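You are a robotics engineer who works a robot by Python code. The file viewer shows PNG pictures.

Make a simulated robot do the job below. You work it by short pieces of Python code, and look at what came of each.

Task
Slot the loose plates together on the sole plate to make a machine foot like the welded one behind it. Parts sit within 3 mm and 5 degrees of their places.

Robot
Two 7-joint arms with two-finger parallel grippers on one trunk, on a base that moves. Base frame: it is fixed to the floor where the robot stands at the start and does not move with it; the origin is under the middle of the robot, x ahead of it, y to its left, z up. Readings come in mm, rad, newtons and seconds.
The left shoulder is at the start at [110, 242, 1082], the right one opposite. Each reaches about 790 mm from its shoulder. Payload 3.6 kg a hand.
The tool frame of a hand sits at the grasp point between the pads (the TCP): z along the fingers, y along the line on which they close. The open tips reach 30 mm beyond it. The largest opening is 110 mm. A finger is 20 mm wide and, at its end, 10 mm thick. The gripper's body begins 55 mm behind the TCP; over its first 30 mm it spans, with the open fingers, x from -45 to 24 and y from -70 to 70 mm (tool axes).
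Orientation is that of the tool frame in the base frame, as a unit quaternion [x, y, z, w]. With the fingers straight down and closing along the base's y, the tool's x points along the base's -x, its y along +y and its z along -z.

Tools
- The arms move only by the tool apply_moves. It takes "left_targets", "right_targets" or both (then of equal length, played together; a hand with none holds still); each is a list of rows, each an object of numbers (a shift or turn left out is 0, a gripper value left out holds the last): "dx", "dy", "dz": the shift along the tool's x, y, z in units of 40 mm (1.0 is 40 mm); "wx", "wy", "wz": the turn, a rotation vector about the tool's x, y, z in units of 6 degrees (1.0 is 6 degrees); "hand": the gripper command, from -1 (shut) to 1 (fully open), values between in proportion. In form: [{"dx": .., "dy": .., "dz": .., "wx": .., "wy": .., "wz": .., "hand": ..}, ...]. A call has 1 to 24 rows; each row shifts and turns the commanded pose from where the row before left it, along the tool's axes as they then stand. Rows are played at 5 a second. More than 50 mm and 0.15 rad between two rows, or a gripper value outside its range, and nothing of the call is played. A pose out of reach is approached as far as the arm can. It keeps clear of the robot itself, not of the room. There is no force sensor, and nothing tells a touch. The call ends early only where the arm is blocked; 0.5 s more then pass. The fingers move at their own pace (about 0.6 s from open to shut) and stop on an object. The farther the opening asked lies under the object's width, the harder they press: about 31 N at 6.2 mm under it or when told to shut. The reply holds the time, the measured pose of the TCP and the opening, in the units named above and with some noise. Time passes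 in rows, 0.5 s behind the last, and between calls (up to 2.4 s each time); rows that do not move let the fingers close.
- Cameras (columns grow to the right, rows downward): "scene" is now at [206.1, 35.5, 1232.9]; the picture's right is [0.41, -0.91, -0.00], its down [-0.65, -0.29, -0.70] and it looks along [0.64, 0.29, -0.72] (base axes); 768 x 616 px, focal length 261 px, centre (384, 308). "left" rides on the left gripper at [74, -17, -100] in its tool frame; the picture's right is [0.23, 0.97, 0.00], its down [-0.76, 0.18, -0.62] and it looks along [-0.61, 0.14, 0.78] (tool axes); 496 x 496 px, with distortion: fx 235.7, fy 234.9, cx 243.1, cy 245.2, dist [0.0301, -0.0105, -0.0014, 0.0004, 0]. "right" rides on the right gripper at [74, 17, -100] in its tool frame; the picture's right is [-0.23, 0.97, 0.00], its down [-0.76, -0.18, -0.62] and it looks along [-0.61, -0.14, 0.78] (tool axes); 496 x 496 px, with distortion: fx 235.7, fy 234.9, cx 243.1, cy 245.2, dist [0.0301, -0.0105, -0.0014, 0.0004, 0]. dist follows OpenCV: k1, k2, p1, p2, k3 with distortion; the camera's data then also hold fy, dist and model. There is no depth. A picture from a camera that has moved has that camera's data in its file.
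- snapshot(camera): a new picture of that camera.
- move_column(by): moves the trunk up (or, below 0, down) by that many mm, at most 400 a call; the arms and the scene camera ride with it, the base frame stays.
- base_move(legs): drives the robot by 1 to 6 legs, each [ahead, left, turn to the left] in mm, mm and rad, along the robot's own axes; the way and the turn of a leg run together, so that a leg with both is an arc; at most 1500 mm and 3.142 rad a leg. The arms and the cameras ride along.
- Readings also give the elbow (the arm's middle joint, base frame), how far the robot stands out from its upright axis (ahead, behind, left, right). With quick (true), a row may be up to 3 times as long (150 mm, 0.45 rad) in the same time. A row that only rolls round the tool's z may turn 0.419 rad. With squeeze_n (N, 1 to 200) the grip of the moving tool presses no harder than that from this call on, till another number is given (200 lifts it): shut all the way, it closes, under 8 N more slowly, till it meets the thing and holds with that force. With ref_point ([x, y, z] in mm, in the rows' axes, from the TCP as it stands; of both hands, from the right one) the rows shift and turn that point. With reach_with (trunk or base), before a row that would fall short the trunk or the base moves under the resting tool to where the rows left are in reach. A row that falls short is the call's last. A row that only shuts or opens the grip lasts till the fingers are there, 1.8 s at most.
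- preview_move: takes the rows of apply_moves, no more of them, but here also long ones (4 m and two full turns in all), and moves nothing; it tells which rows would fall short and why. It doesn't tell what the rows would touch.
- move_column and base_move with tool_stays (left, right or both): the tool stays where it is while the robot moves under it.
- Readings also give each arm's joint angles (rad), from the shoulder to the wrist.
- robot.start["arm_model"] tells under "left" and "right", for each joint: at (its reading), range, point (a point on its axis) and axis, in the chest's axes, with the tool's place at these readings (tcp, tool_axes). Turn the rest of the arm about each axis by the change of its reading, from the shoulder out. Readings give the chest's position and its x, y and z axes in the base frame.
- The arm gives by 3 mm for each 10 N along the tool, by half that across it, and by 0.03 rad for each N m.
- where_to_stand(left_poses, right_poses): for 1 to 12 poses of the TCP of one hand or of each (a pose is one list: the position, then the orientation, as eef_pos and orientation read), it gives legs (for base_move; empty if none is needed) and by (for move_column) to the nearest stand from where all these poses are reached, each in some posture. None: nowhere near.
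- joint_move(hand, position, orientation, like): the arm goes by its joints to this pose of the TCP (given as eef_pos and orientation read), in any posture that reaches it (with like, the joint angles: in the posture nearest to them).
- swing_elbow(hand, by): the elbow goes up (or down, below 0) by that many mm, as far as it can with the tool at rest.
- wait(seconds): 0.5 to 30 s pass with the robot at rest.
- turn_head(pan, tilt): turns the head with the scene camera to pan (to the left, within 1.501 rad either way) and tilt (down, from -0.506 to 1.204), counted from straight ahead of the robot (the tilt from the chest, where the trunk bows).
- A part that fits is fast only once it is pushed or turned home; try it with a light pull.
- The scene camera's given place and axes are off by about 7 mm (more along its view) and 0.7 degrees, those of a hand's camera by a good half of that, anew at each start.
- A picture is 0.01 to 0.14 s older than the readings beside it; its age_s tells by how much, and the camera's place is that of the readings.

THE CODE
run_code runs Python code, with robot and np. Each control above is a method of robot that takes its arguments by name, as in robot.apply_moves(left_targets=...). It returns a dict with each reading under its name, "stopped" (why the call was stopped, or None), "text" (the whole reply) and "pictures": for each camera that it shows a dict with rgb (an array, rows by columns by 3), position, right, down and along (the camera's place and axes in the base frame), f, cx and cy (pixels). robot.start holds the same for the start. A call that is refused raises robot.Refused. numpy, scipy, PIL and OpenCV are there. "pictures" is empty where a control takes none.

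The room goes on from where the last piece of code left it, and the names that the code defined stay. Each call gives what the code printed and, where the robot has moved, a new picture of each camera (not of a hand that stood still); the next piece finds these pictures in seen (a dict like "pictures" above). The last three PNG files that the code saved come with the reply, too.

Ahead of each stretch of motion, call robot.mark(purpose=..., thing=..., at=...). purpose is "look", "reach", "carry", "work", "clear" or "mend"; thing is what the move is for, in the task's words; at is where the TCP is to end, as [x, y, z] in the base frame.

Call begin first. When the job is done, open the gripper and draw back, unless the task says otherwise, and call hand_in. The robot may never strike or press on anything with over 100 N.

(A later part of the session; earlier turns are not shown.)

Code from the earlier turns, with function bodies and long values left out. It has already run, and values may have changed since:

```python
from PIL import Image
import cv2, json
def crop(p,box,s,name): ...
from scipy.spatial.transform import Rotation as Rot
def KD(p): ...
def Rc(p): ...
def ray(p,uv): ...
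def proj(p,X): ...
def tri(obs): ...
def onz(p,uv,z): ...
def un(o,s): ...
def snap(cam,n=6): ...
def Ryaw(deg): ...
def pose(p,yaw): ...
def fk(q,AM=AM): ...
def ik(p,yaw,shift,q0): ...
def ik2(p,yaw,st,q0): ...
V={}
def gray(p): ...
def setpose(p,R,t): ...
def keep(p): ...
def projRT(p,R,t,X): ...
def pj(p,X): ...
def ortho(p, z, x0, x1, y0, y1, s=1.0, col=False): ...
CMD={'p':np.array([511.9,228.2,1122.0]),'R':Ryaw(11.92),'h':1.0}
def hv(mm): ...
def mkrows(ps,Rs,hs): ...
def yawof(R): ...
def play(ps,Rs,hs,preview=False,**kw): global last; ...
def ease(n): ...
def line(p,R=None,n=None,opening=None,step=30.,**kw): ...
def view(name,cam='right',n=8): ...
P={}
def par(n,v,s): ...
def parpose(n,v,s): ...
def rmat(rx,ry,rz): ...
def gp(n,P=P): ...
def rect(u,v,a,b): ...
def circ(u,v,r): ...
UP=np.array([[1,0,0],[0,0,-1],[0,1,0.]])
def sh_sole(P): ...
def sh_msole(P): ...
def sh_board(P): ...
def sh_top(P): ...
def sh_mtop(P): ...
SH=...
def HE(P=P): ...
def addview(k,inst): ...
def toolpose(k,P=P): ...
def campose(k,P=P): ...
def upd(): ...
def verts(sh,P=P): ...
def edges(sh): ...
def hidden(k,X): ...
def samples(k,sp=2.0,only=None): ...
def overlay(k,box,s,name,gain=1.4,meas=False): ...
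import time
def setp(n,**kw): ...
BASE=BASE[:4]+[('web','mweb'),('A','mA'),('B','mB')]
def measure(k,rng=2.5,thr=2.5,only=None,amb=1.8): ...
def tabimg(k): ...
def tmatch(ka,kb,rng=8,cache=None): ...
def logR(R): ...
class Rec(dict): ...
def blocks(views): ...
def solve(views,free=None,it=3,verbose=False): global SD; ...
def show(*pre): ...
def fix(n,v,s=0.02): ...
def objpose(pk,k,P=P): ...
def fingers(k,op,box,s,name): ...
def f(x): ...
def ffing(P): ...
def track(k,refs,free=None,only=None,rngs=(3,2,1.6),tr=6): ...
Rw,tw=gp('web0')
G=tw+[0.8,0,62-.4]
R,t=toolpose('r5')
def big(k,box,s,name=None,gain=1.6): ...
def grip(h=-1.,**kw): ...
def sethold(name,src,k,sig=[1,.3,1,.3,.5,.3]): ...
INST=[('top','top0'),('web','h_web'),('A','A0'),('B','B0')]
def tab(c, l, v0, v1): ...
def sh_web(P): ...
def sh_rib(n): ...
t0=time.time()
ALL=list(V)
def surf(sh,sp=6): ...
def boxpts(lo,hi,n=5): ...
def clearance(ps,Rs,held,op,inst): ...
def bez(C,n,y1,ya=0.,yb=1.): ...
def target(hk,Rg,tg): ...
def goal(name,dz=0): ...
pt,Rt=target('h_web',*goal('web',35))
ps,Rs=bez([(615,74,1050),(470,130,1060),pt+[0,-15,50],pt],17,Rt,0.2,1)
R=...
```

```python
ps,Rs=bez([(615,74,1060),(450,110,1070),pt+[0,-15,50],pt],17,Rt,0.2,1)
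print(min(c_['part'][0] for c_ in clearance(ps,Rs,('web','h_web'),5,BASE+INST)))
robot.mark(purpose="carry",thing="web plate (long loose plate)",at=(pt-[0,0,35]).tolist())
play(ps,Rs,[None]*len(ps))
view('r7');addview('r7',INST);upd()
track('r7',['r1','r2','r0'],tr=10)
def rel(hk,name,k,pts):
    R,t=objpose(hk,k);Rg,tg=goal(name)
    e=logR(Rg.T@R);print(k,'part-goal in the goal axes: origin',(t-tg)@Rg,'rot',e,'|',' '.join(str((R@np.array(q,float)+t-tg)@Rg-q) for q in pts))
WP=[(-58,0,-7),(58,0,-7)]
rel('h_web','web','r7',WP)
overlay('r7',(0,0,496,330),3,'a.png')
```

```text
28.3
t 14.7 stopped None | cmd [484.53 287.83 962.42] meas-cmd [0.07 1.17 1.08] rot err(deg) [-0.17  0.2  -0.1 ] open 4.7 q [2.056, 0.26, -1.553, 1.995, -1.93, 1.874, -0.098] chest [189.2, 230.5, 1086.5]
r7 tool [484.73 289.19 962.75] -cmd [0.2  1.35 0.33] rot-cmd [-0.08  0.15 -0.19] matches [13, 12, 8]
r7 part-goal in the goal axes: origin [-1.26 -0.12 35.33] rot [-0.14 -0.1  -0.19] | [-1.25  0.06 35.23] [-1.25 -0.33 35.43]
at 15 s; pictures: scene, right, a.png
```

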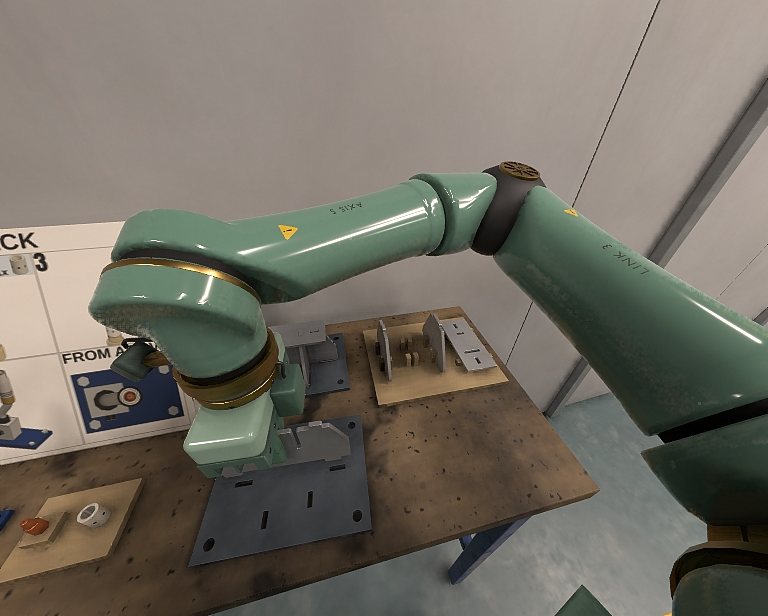

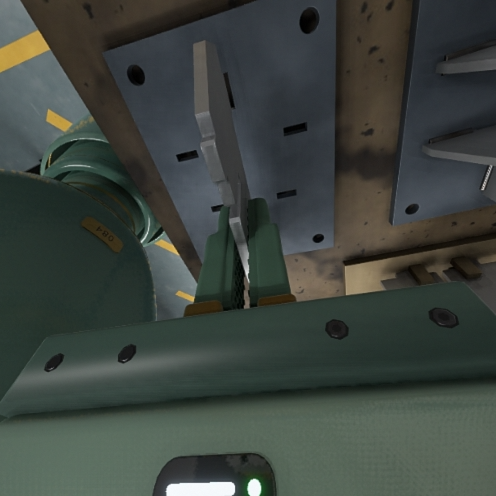

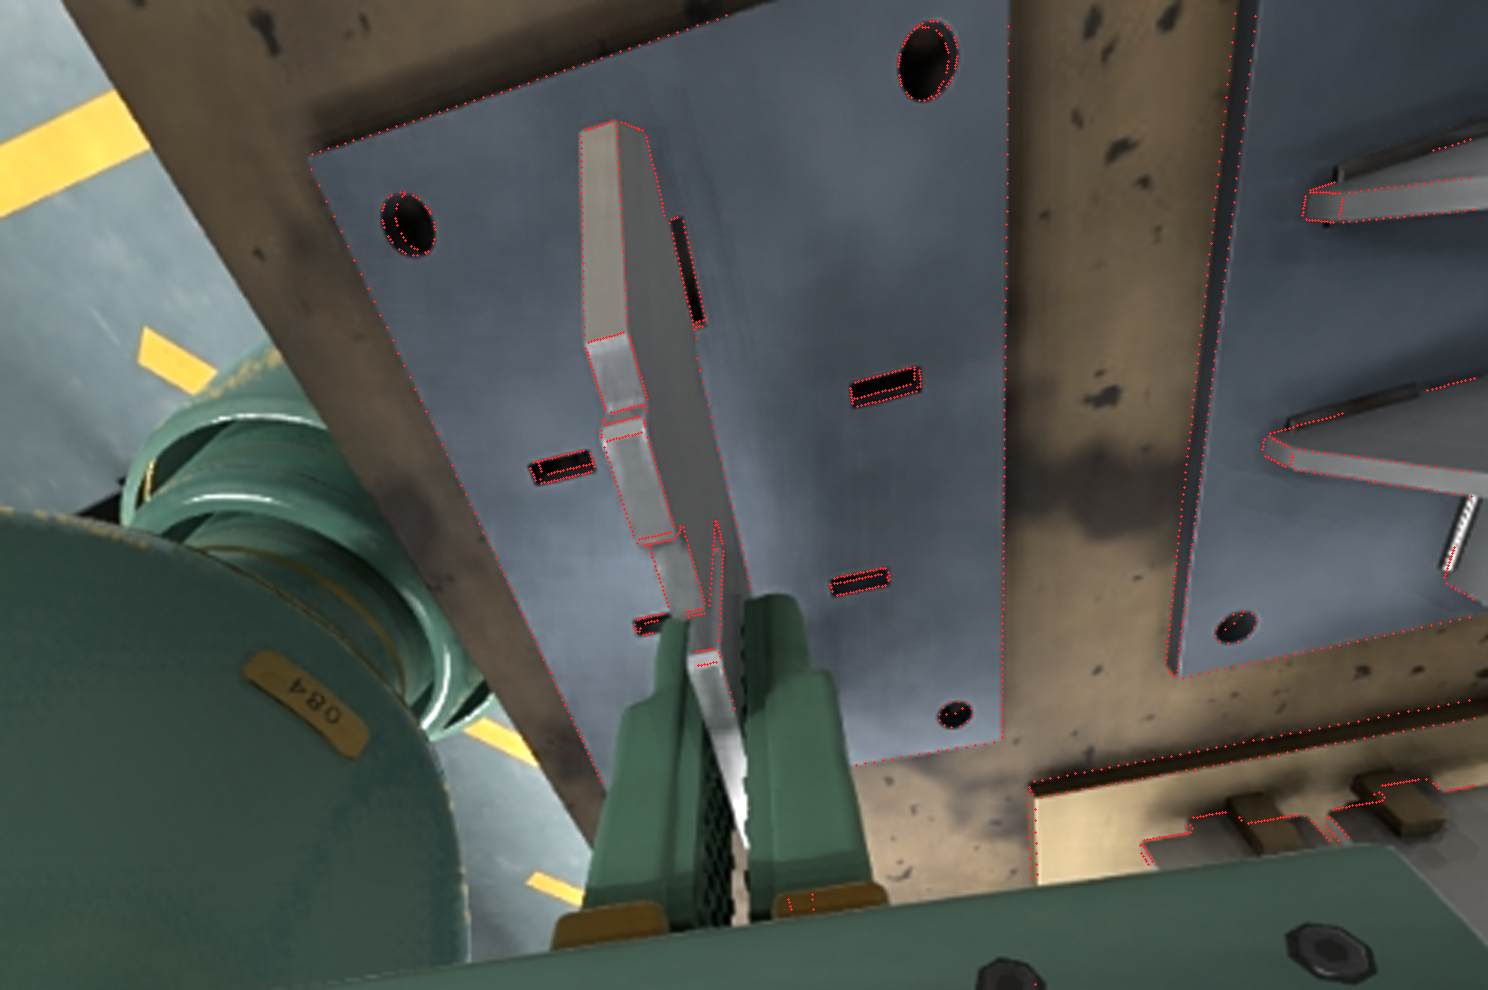

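```python
ALL=list(V);solve(ALL,it=2);show('he.','sole.','h_web.','td');rel('h_web','web','r7',WP)
def corr(hk,name,k,dz,off=(0,0),gain_rot=1.0):
    R,t=objpose(hk,k);Rg,tg=goal(name,dz);tg=tg+Rg@np.array([off[0],off[1],0.])
    dR=Rot.from_rotvec(Rot.from_matrix(Rg@R.T).as_rotvec()*gain_rot);Rt,tt=toolpose(k)
    tnew=tg+dR.apply(tt-t);cp,cR=V[k]['cmd']
    return cp+(tnew-tt),dR*cR
pt,Rt=corr('h_web','web','r7',10);print(pt,np.degrees((Rt*CMD['R'].inv()).as_rotvec()))
line(pt,Rt,n=3)
view('r8');addview('r8',INST);upd();track('r8',['r7','r1','r2'],free=['h_web.']);rel('h_web','web','r8',WP);show('h_web.')
overlay('r8',(150,20,330,240),6,'a.png')
```

```text
he. x=-1.33(0.15) y=-1.04(0.11) z=7.31(0.60) rx=0.48(0.02) ry=0.14(0.02) rz=-0.19(0.04)
sole. x=483.97(0.12) y=287.46(0.14) z=866.35(0.60) rx=0.02(0.02) ry=0.00(0.02) rz=-7.01(0.04)
h_web. x=-0.17(0.17) y=-0.08(0.09) z=-60.95(0.61) rx=0.06(0.04) ry=-0.29(0.11) rz=0.18(0.06)
td =6.60(0.22)
r7 part-goal in the goal axes: origin [-1.39  0.01 35.49] rot [-0.19 -0.18 -0.15] | [-1.37  0.14 35.31] [-1.37 -0.17 35.68]
[484.13 286.29 936.93] [ 0.16 -0.21  0.15]
t 15.7 stopped None | cmd [484.13 286.29 936.93] meas-cmd [-2.03  0.61 -0.23] rot err(deg) [-0.2  -0.26  0.07] open 4.7 q [2.011, 0.267, -1.593, 2.03, -1.983, 1.829, -0.063] chest [189.3, 230.4, 1086.5]
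r8 tool [484.   285.76 936.82] -cmd [-0.13 -0.53 -0.1 ] rot-cmd [-0.05 -0.17  0.2 ] matches [8, 10, 9]
r8 part-goal in the goal axes: origin [1.11 0.48 9.9 ] rot [0.29 0.06 0.39] | [1.11 0.12 9.96] [1.1  0.91 9.83]
h_web. x=-0.13(0.07) y=-0.06(0.06) z=-60.58(0.16) rx=0.00(0.04) ry=-0.33(0.07) rz=0.22(0.04)
at 16 s; pictures: scene, right, a.png
```

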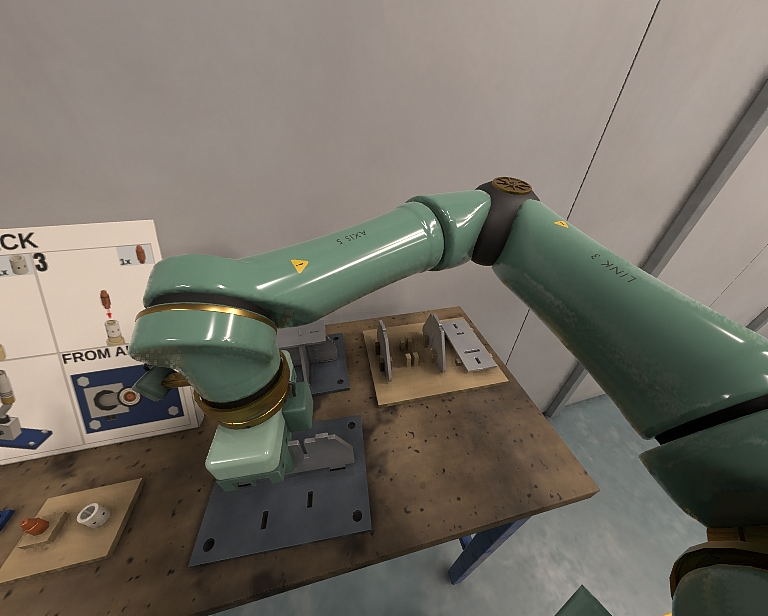

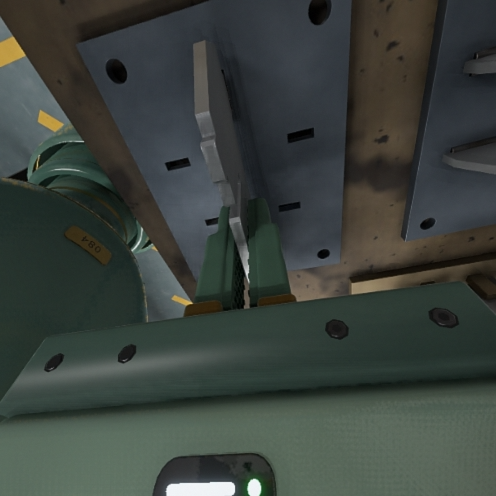

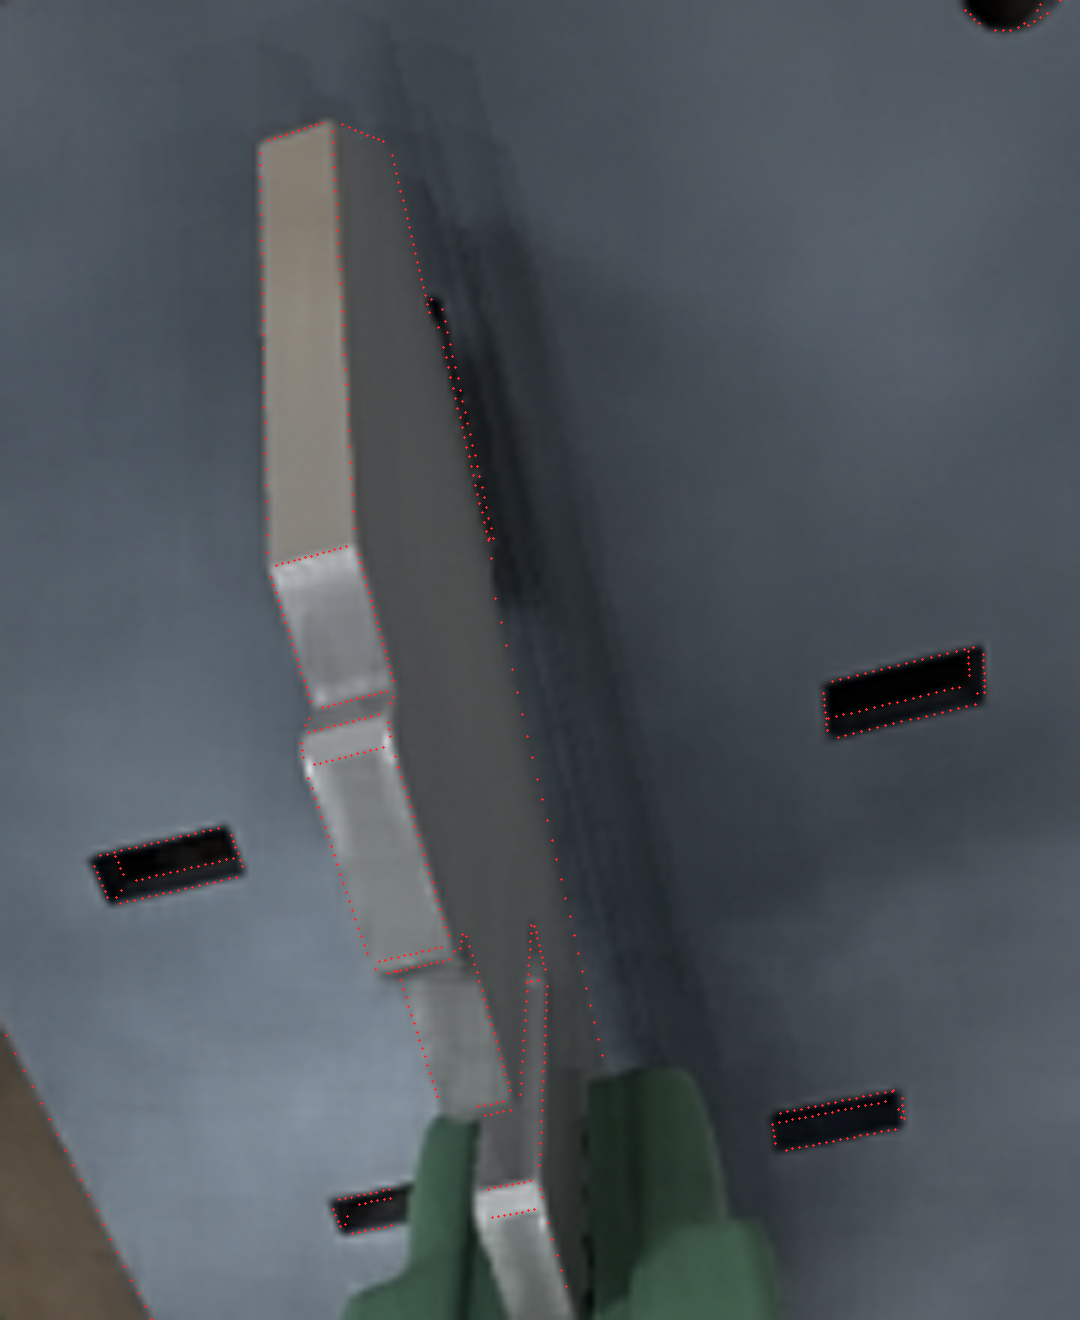

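```python
pt,Rt=corr('h_web','web','r8',8.3,gain_rot=0.8);pt=CMD['p']+(pt-CMD['p'])*[.8,.8,1];print(pt-CMD['p'],np.degrees((Rt*CMD['R'].inv()).as_rotvec()))
line(pt,Rt,n=2)
view('r9');addview('r9',INST);upd();track('r9',['r7','r1','r2']);rel('h_web','web','r9',WP)
```

```text
[-0.08  0.95 -1.6 ] [-0.02  0.24 -0.31]
t 16.4 stopped None | cmd [484.05 287.24 935.33] meas-cmd [-0.55 -0.24 -0.73] rot err(deg) [-0.16 -0.17 -0.18] open 4.7 q [2.005, 0.264, -1.595, 2.025, -1.983, 1.829, -0.052] chest [189.4, 230.5, 1086.5]
r9 tool [483.55 287.01 934.46] -cmd [-0.5  -0.23 -0.87] rot-cmd [-0.12 -0.11 -0.14] matches [8, 9, 8]
r9 part-goal in the goal axes: origin [ 0.07 -0.41  7.53] rot [ 0.01 -0.06 -0.26] | [ 0.08 -0.15  7.47] [ 0.07 -0.67  7.6 ]
at 16 s; pictures: scene
```

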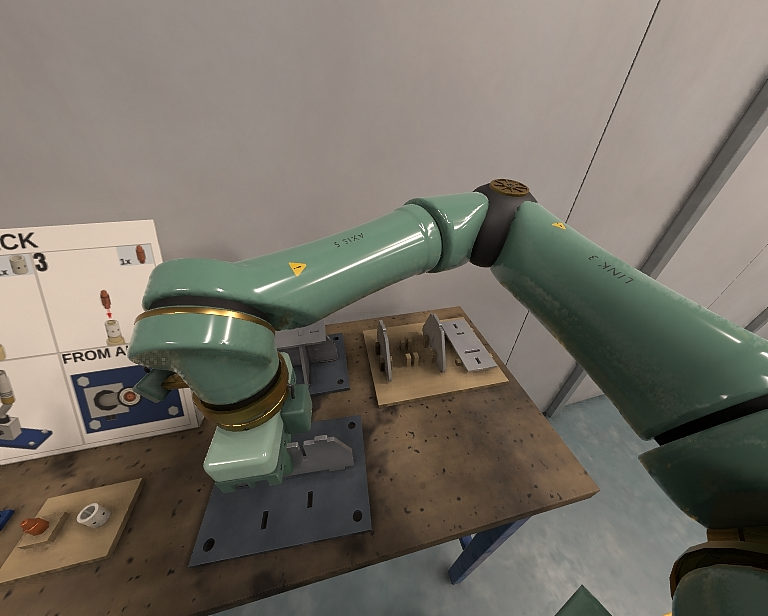

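```python
def shifted(name,d,yaw=0.,about=None):
    Rg,tg=goal(name);dR=Rot.from_euler('z',yaw,degrees=True);p=CMD['p'].copy()
    if about is not None:
        c_=tg+Rg@np.array([about[0],about[1],0.]);c_[2]=p[2];p=c_+dR.apply(p-c_)
    return p+Rg@np.array(d,float),dR*CMD['R']
a1=shifted('web',(0,.3,-.3),.12);a2=shifted('web',(0,.3,-2),.12);a3=shifted('web',(0,.3,-4),.12)
play([a1[0],a2[0],a3[0]],[a1[1],a2[1],a3[1]],[None]*3)
def chk(k,hk,name,pts,refs,free=None,touch=True):
    view(k);V[k]['touch']=touch;addview(k,INST);upd();track(k,refs,free=free);rel(hk,name,k,pts)
chk('r10','h_web','web',WP,['r7','r1','r2'])
overlay('r10',(150,20,330,240),6,'a.png')
```

```text
t 17.6 stopped None | cmd [484.35 287.21 931.33] meas-cmd [0.05 1.29 1.27] rot err(deg) [-0.14  0.16  0.11] open 4.7 q [1.998, 0.262, -1.6, 2.021, -1.986, 1.822, -0.058] chest [189.4, 230.5, 1086.5]
r10 tool [484.13 287.51 931.09] -cmd [-0.23  0.3  -0.24] rot-cmd [-0.22  0.15  0.08] matches [8, 9, 8]
r10 part-goal in the goal axes: origin [-0.35 -0.16  4.16] rot [-0.23 -0.2   0.08] | [-0.32 -0.27  3.96] [-0.32 -0.1   4.37]
at 18 s; pictures: scene, right, a.png
```

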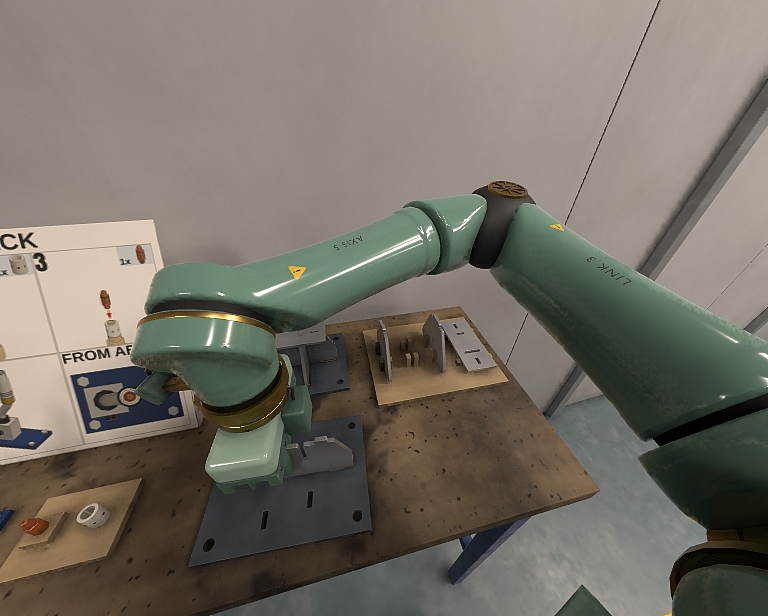

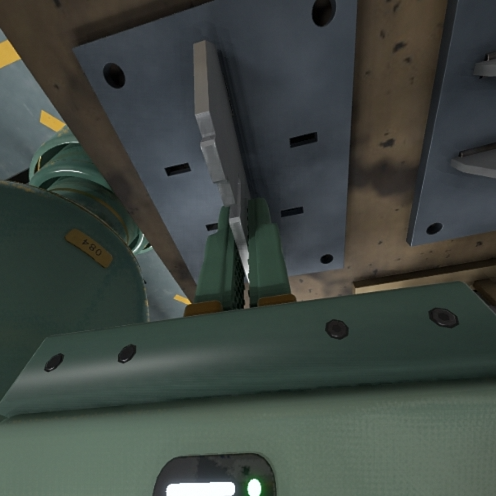

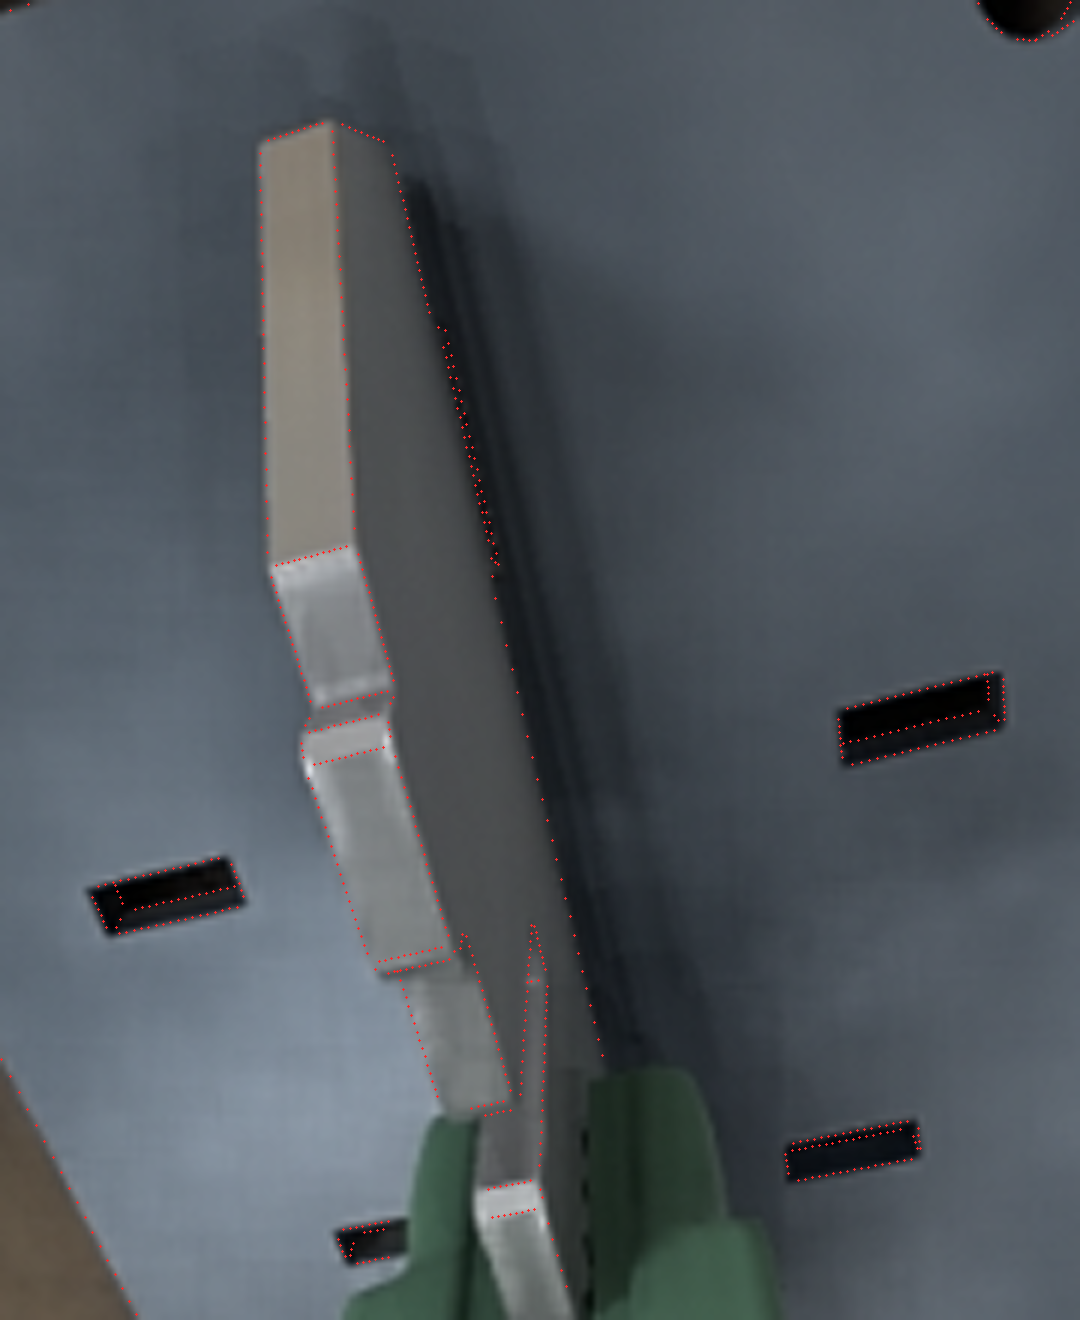

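```python
p1,R1=shifted('web',(0.1,0.05,-7.2))
robot.mark(purpose="work",thing="web plate (long loose plate)",at=p1.tolist())
line(p1,R1,n=3)
chk('r11','h_web','web',WP,['r7','r1','r2'],free=['h_web.']);show('h_web.')
view('s2','scene');big('s2',(260,400,390,510),8,'a.png',1.3)
overlay('r11',(150,20,330,240),6,'b.png')
```

```text
t 18.3 stopped None | cmd [484.39 287.1  924.13] meas-cmd [-1.39  0.1   3.77] rot err(deg) [-0.06  0.07  0.11] open 4.7 q [1.991, 0.262, -1.607, 2.025, -1.995, 1.815, -0.052] chest [189.0, 230.3, 1086.7]
r11 tool [483.88 287.19 927.06] -cmd [-0.51  0.09  2.93] rot-cmd [-0.11 -0.01  0.09] matches [7, 8, 7]
r11 part-goal in the goal axes: origin [-0.1  -0.21  0.18] rot [-0.08 -0.13  0.09] | [-0.08 -0.31  0.05] [-0.08 -0.13  0.31]
h_web. x=-0.08(0.07) y=-0.06(0.05) z=-60.53(0.16) rx=0.01(0.03) ry=-0.40(0.07) rz=0.22(0.04)
at 18 s; pictures: scene, right, a.png, b.png
```

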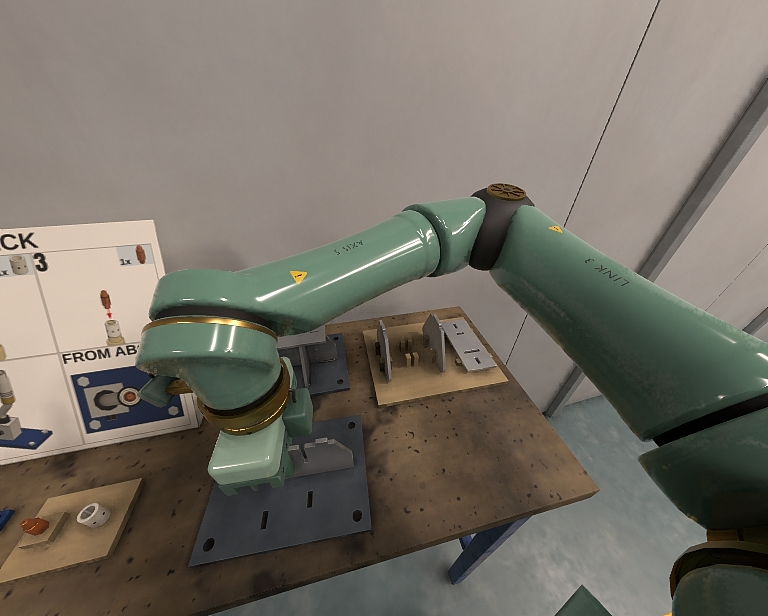

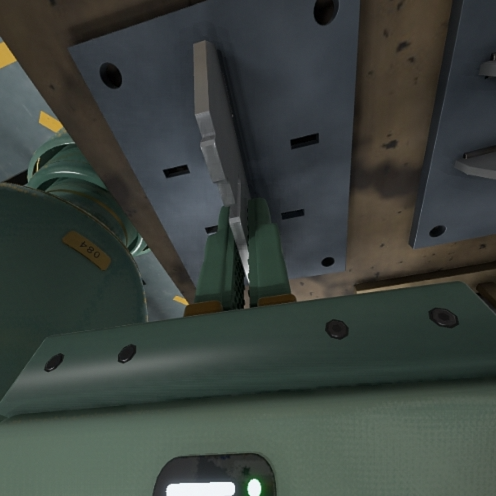

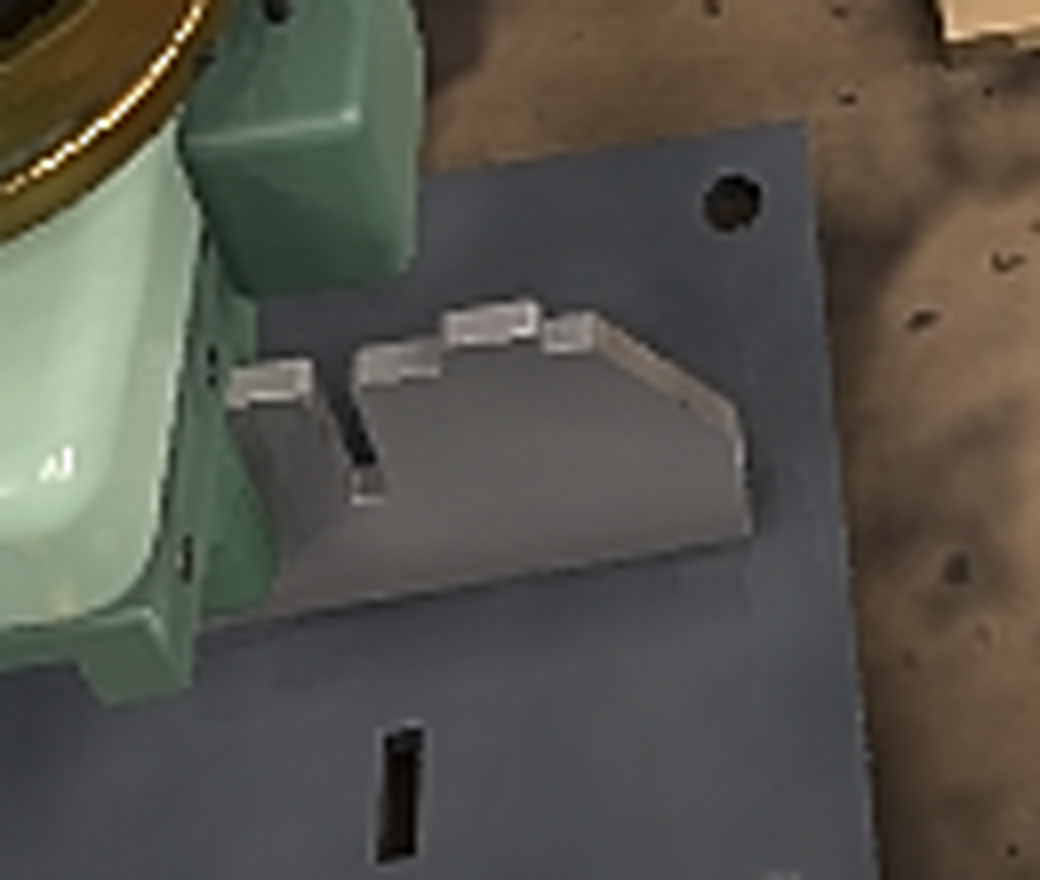

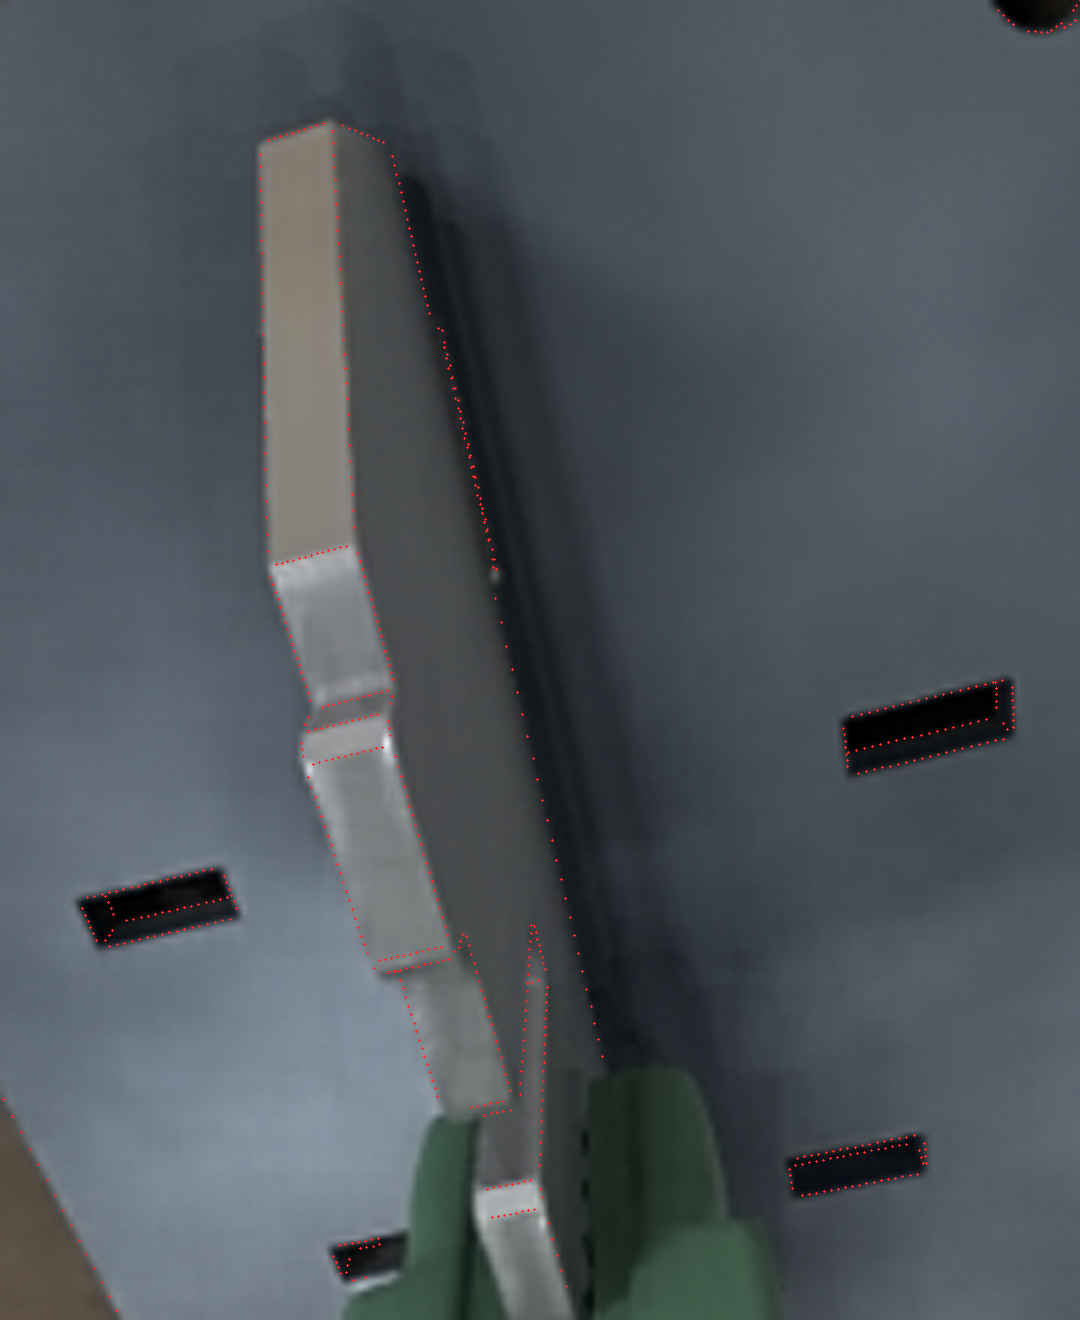

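```python
def placed(name,k,hk):
    R,t=objpose(hk,k);e=Rot.from_matrix(R).as_euler('xyz',degrees=True);parpose(name,list(t)+list(e),[1,1,1,1,.3,.5])
placed('web1','r11','h_web')
INST=[('top','top0'),('web','web1'),('A','A0'),('B','B0')]
p0=CMD['p'].copy();R0=CMD['R']
robot.mark(purpose="clear",thing="web plate (long loose plate)",at=(p0+[0,0,60]).tolist())
play([p0+[0,0,2.5],p0+[0,0,2.8],p0+[0,0,12],p0+[0,0,34],p0+[0,0,60]],[R0]*5,[hv(14),hv(26),hv(30),None,None])
view('r12');addview('r12',INST);upd();track('r12',['r7','r1','r2'],free=['web1.']);rel('web1','web','r12',WP)
overlay('r12',(0,0,496,330),3,'a.png')
def ribgrasp(pk,dz=0):
    R,t=gp(pk);return t+R@np.array([21.,0,60+dz]),Ryaw(P[pk+'.rz'])
G,RG=ribgrasp('B0',50)
ps,Rs=bez([CMD['p']+[10,-10,25],G+[-30,25,35],G],16,RG,0,1)
for p,R,c_ in zip(ps,Rs,clearance(ps,Rs,None,30,BASE+INST)): print(p,round(yawof(R),1),c_)
print(play(ps,Rs,[None]*len(ps),preview=True))
```

```text
t 19.9 stopped None | cmd [484.39 287.1  984.13] meas-cmd [-1.19  1.4   1.07] rot err(deg) [-0.32 -0.16  0.18] open 30.0 q [2.105, 0.262, -1.529, 1.983, -1.892, 1.901, -0.126] chest [189.3, 230.5, 1086.5]
r12 tool [483.8  287.68 984.49] -cmd [-0.59  0.58  0.36] rot-cmd [-0.21 -0.1   0.15] matches [9, 12, 10]
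r12 part-goal in the goal axes: origin [-0.15 -0.48 -0.  ] rot [-0.13 -0.06  0.  ] | [-0.14 -0.5  -0.06] [-0.14 -0.49  0.06]
[489.29 282.22 990.02] -92.9 {'hand': (16.4, 'web1')}
[496.97 274.56 994.52] -87.9 {'hand': (18.5, 'web1')}
[506.51 265.07 998.16] -82.5 {'hand': (22.5, 'web1')}
[ 517.51  254.16 1001.13] -76.6 {'hand': (26.1, 'web1')}
[ 529.64  242.15 1003.48] -70.5 {'hand': (31.2, 'web1')}
[ 542.63  229.33 1005.23] -64.0 {'hand': (40.3, 'web1')}
[ 556.19  215.97 1006.35] -57.5 {'hand': (52.2, 'web1')}
[ 570.05  202.37 1006.83] -50.8 {'hand': (56.5, 'mB')}
[ 583.94  188.79 1006.64] -44.1 {'hand': (45.4, 'B0')}
[ 597.59  175.51 1005.74] -37.6 {'hand': (33.9, 'B0')}
[ 610.72  162.82 1004.1 ] -31.1 {'hand': (25.7, 'B0')}
[ 623.04  151.02 1001.67] -25.0 {'hand': (20.9, 'B0')}
[634.25 140.4  998.42] -19.1 {'hand': (17.7, 'B0')}
[644.   131.32 994.34] -13.7 {'hand': (13.6, 'B0')}
[651.93 124.13 989.5 ] -8.7 {'hand': (11.4, 'B0')}
[657.62 119.21 984.25] -4.4 {'hand': (11.4, 'B0')}
every row is in reach
at 20 s; pictures: scene, right, a.png
```

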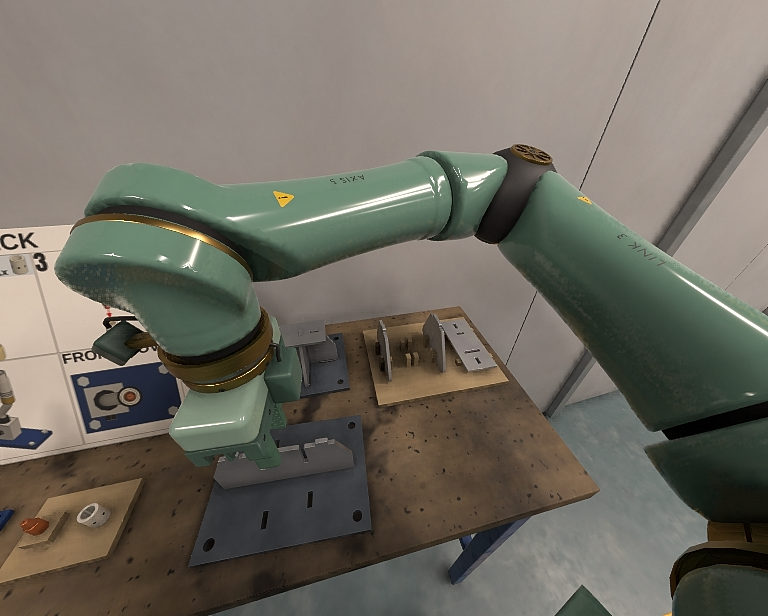

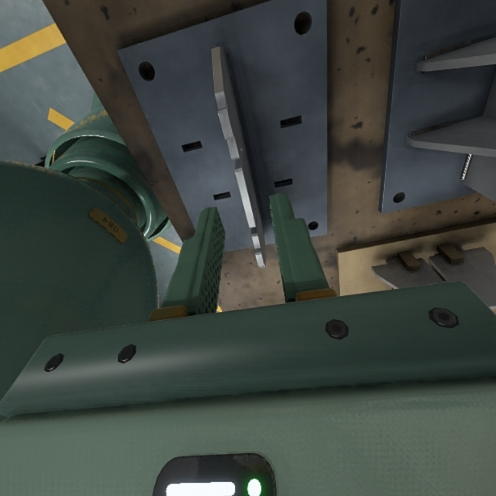

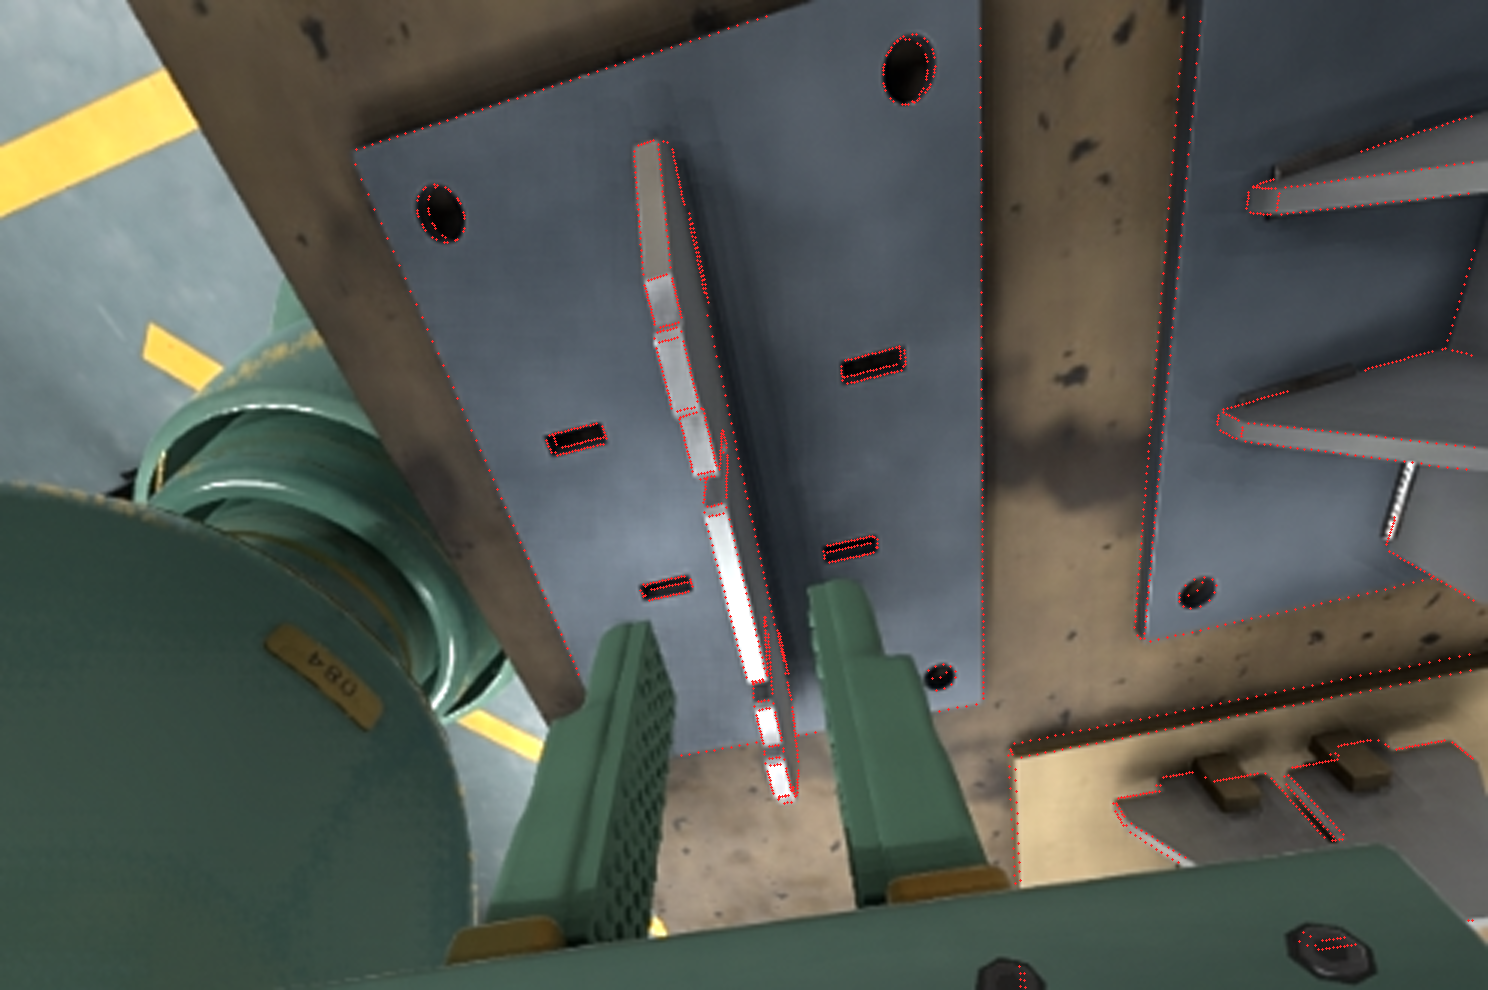

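```python
BODY=np.zeros((496,496),np.uint8);cv2.fillPoly(BODY,[np.array([(0,408),(44,333),(140,318),(140,303),(340,283),(462,277),(496,312),(496,496),(0,496)])],1)
_addview=addview
def addview(k,inst):
    _addview(k,inst)
    if V[k]['cam']=='right': V[k]['mask']|=BODY>0
for k,p in V.items():
    if p['cam']=='right' and 'mask' in p: p['mask']|=BODY>0
robot.mark(purpose="reach",thing="rib plate with the narrow tabs",at=ribgrasp('B0')[0].tolist())
play(ps,Rs,[None]*len(ps))
view('r13');addview('r13',INST);upd();track('r13',['r3','r4','r2'],free=['B0.'])
def intool(pk,k):
    R,t=gp(pk);Rt,tt=toolpose(k);Rt=Rt@np.diag([-1.,1,-1]);print(pk,'in tool',(t-tt)@Rt,logR(Rt.T@R))
intool('B0','r13');show('B0.')
overlay('r13',(0,0,496,330),3,'a.png')
```

```text
t 23.4 stopped None | cmd [657.62 119.21 984.25] meas-cmd [-0.82 -0.81 -0.25] rot err(deg) [0.01 0.34 0.13] open 30.0 q [2.264, 0.728, -1.868, 1.756, -1.829, 1.843, -2.471] chest [189.2, 230.0, 1086.5]
r13 tool [657.2  118.61 983.82] -cmd [-0.43 -0.59 -0.43] rot-cmd [-0.14  0.37  0.08] matches [4, 5, 5]
B0 in tool [ -19.88    0.99 -109.72] [ 0.14 -0.36 -0.08]
B0. x=636.74(0.10) y=120.83(0.06) z=874.23(0.13) rx=-0.02(0.05) ry=-0.00(0.08) rz=-4.37(0.05)
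at 23 s; pictures: scene, right, a.png
```

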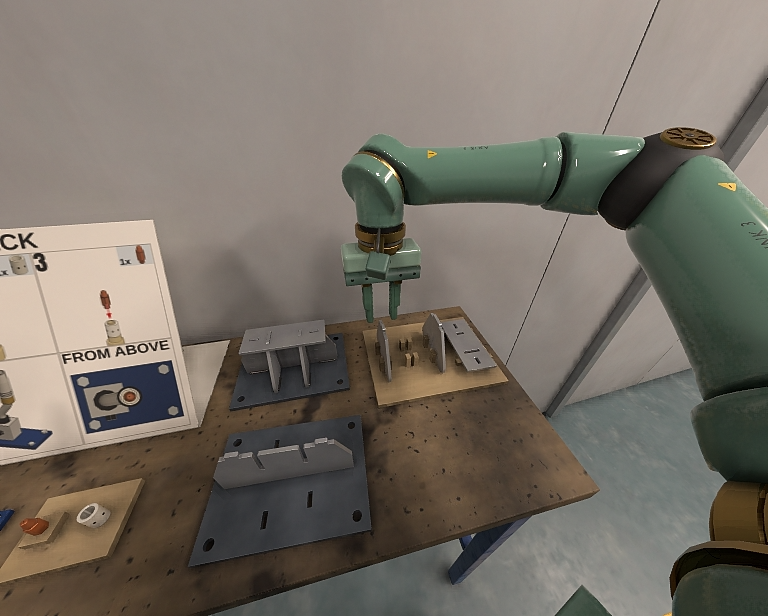

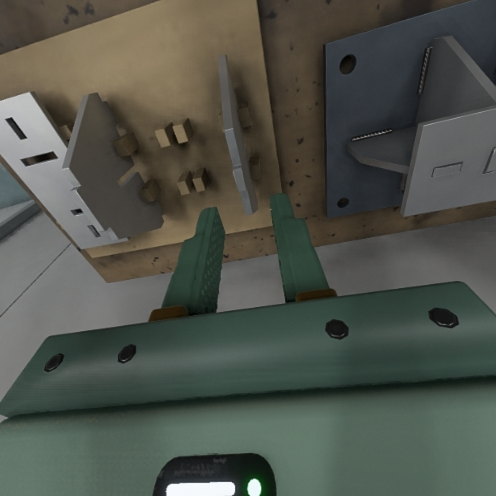

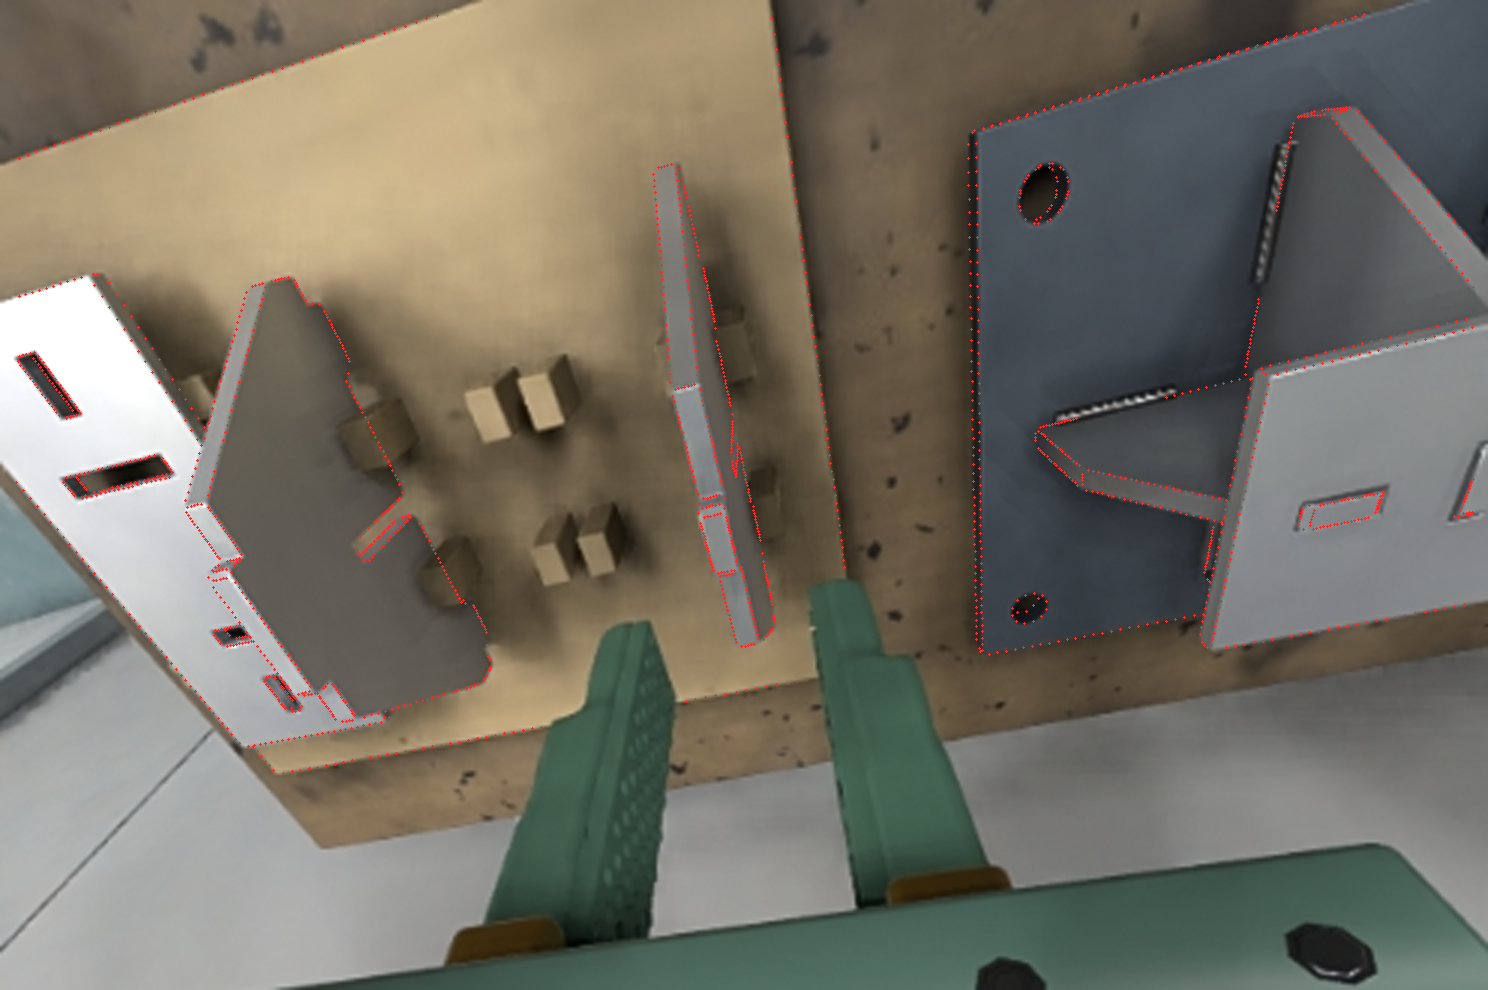

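```python
G,RG=ribgrasp('B0');line(G+[.5,.2,0],RG,opening=16,n=3)
view('r14');addview('r14',INST);upd();track('r14',['r13','r4','r3']);intool('B0','r14')
R,t=gp('B0');Rt,tt=toolpose('r14');off=((t-tt)@Rt)[1]
if abs(off)<1.0:
    grip(-1);sethold('h_B','B0','r14')
    robot.mark(purpose="carry",thing="rib plate with the narrow tabs",at=target('h_B',*goal('B'))[0].tolist())
    line(CMD['p']+[0,0,45],n=3)
    INST=[('top','top0'),('web','web1'),('A','A0'),('B','h_B')]
    view('r15');addview('r15',INST);upd();show('h_B.');track('r15',['r13','r4','r3'],free=['h_B.']);show('h_B.')
    overlay('r15',(150,20,330,260),6,'a.png')
    pt,Rt=target('h_B',*goal('B',80))
    ps,Rs=bez([CMD['p']+[-5,0,60],pt+[50,-60,35],pt],11,Rt,0,1)
    for p,R,c_ in zip(ps,Rs,clearance(ps,Rs,('B','h_B'),5,BASE+INST)): print(p,round(yawof(R),1),c_)
```

```text
t 24.3 stopped None | cmd [658.18 119.45 934.23] meas-cmd [-0.08  1.05 -0.93] rot err(deg) [-0.23  0.01  0.12] open 15.7 q [2.161, 0.738, -1.881, 1.798, -1.881, 1.735, -2.388] chest [189.3, 230.5, 1086.5]
r14 tool [657.52 120.03 932.96] -cmd [-0.66  0.58 -1.26] rot-cmd [-0.22  0.06  0.11] matches [5, 6, 4]
B0 in tool [-20.74  -0.52 -58.75] [ 0.2  -0.05 -0.11]
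t 24.9 stopped None | cmd [658.18 119.45 934.23] meas-cmd [-0.48  1.15 -0.53] rot err(deg) [-0.23  0.01  0.24] open 4.6 q [2.161, 0.738, -1.881, 1.798, -1.881, 1.735, -2.386] chest [189.2, 230.3, 1086.5]
t 25.9 stopped None | cmd [658.18 119.45 979.23] meas-cmd [-0.58  1.15  0.37] rot err(deg) [-0.23  0.01  0.12] open 4.6 q [2.253, 0.728, -1.866, 1.763, -1.84, 1.831, -2.457] chest [189.2, 230.4, 1086.5]
h_B. x=-20.74(0.00) y=-0.52(0.00) z=-58.75(0.00) rx=0.20(0.00) ry=-0.05(0.00) rz=-0.11(0.00)
r15 tool [657.66 119.76 979.01] -cmd [-0.52  0.3  -0.22] rot-cmd [-0.2  -0.01  0.1 ] matches [5, 7, 4]
h_B. x=-20.45(0.09) y=-0.21(0.06) z=-59.18(0.29) rx=-0.01(0.05) ry=-0.02(0.14) rz=0.11(0.07)
[655.28 120.9  992.28] -4.6 {'hand': (70.9, 'mweb'), 'part': (49.8, 'board')}
[ 646.29  127.19 1006.75] -4.8 {'hand': (71.9, 'mweb'), 'part': (63.2, 'board')}
[ 631.37  138.65 1018.06] -5.0 {'hand': (71.6, 'mweb'), 'part': (65.7, 'mweb')}
[ 612.99  153.55 1025.07] -5.3 {'hand': (72.5, 'mweb'), 'part': (57.1, 'mweb')}
[ 593.06  170.4  1028.32] -5.6 {'hand': (75.5, 'mtop'), 'part': (54.7, 'mweb')}
[ 572.91  188.13 1028.48] -5.9 {'hand': (76.8, 'mtop'), 'part': (35.1, 'web1')}
[ 553.62  205.86 1026.15] -6.2 {'hand': (83.6, 'mB'), 'part': (24.1, 'web1')}
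[ 536.1   222.77 1021.92] -6.4 {'hand': (68.2, 'web1'), 'part': (13.3, 'web1')}
[ 521.16  238.03 1016.47] -6.7 {'hand': (53.4, 'web1'), 'part': (7.8, 'web1')}
[ 509.41  250.8  1010.65] -6.9 {'hand': (41.7, 'web1'), 'part': (6.5, 'web1')}
[ 501.25  260.27 1005.51] -7.1 {'hand': (33.7, 'web1'), 'part': (3.8, 'web1')}
at 26 s; pictures: scene, right, a.png
```

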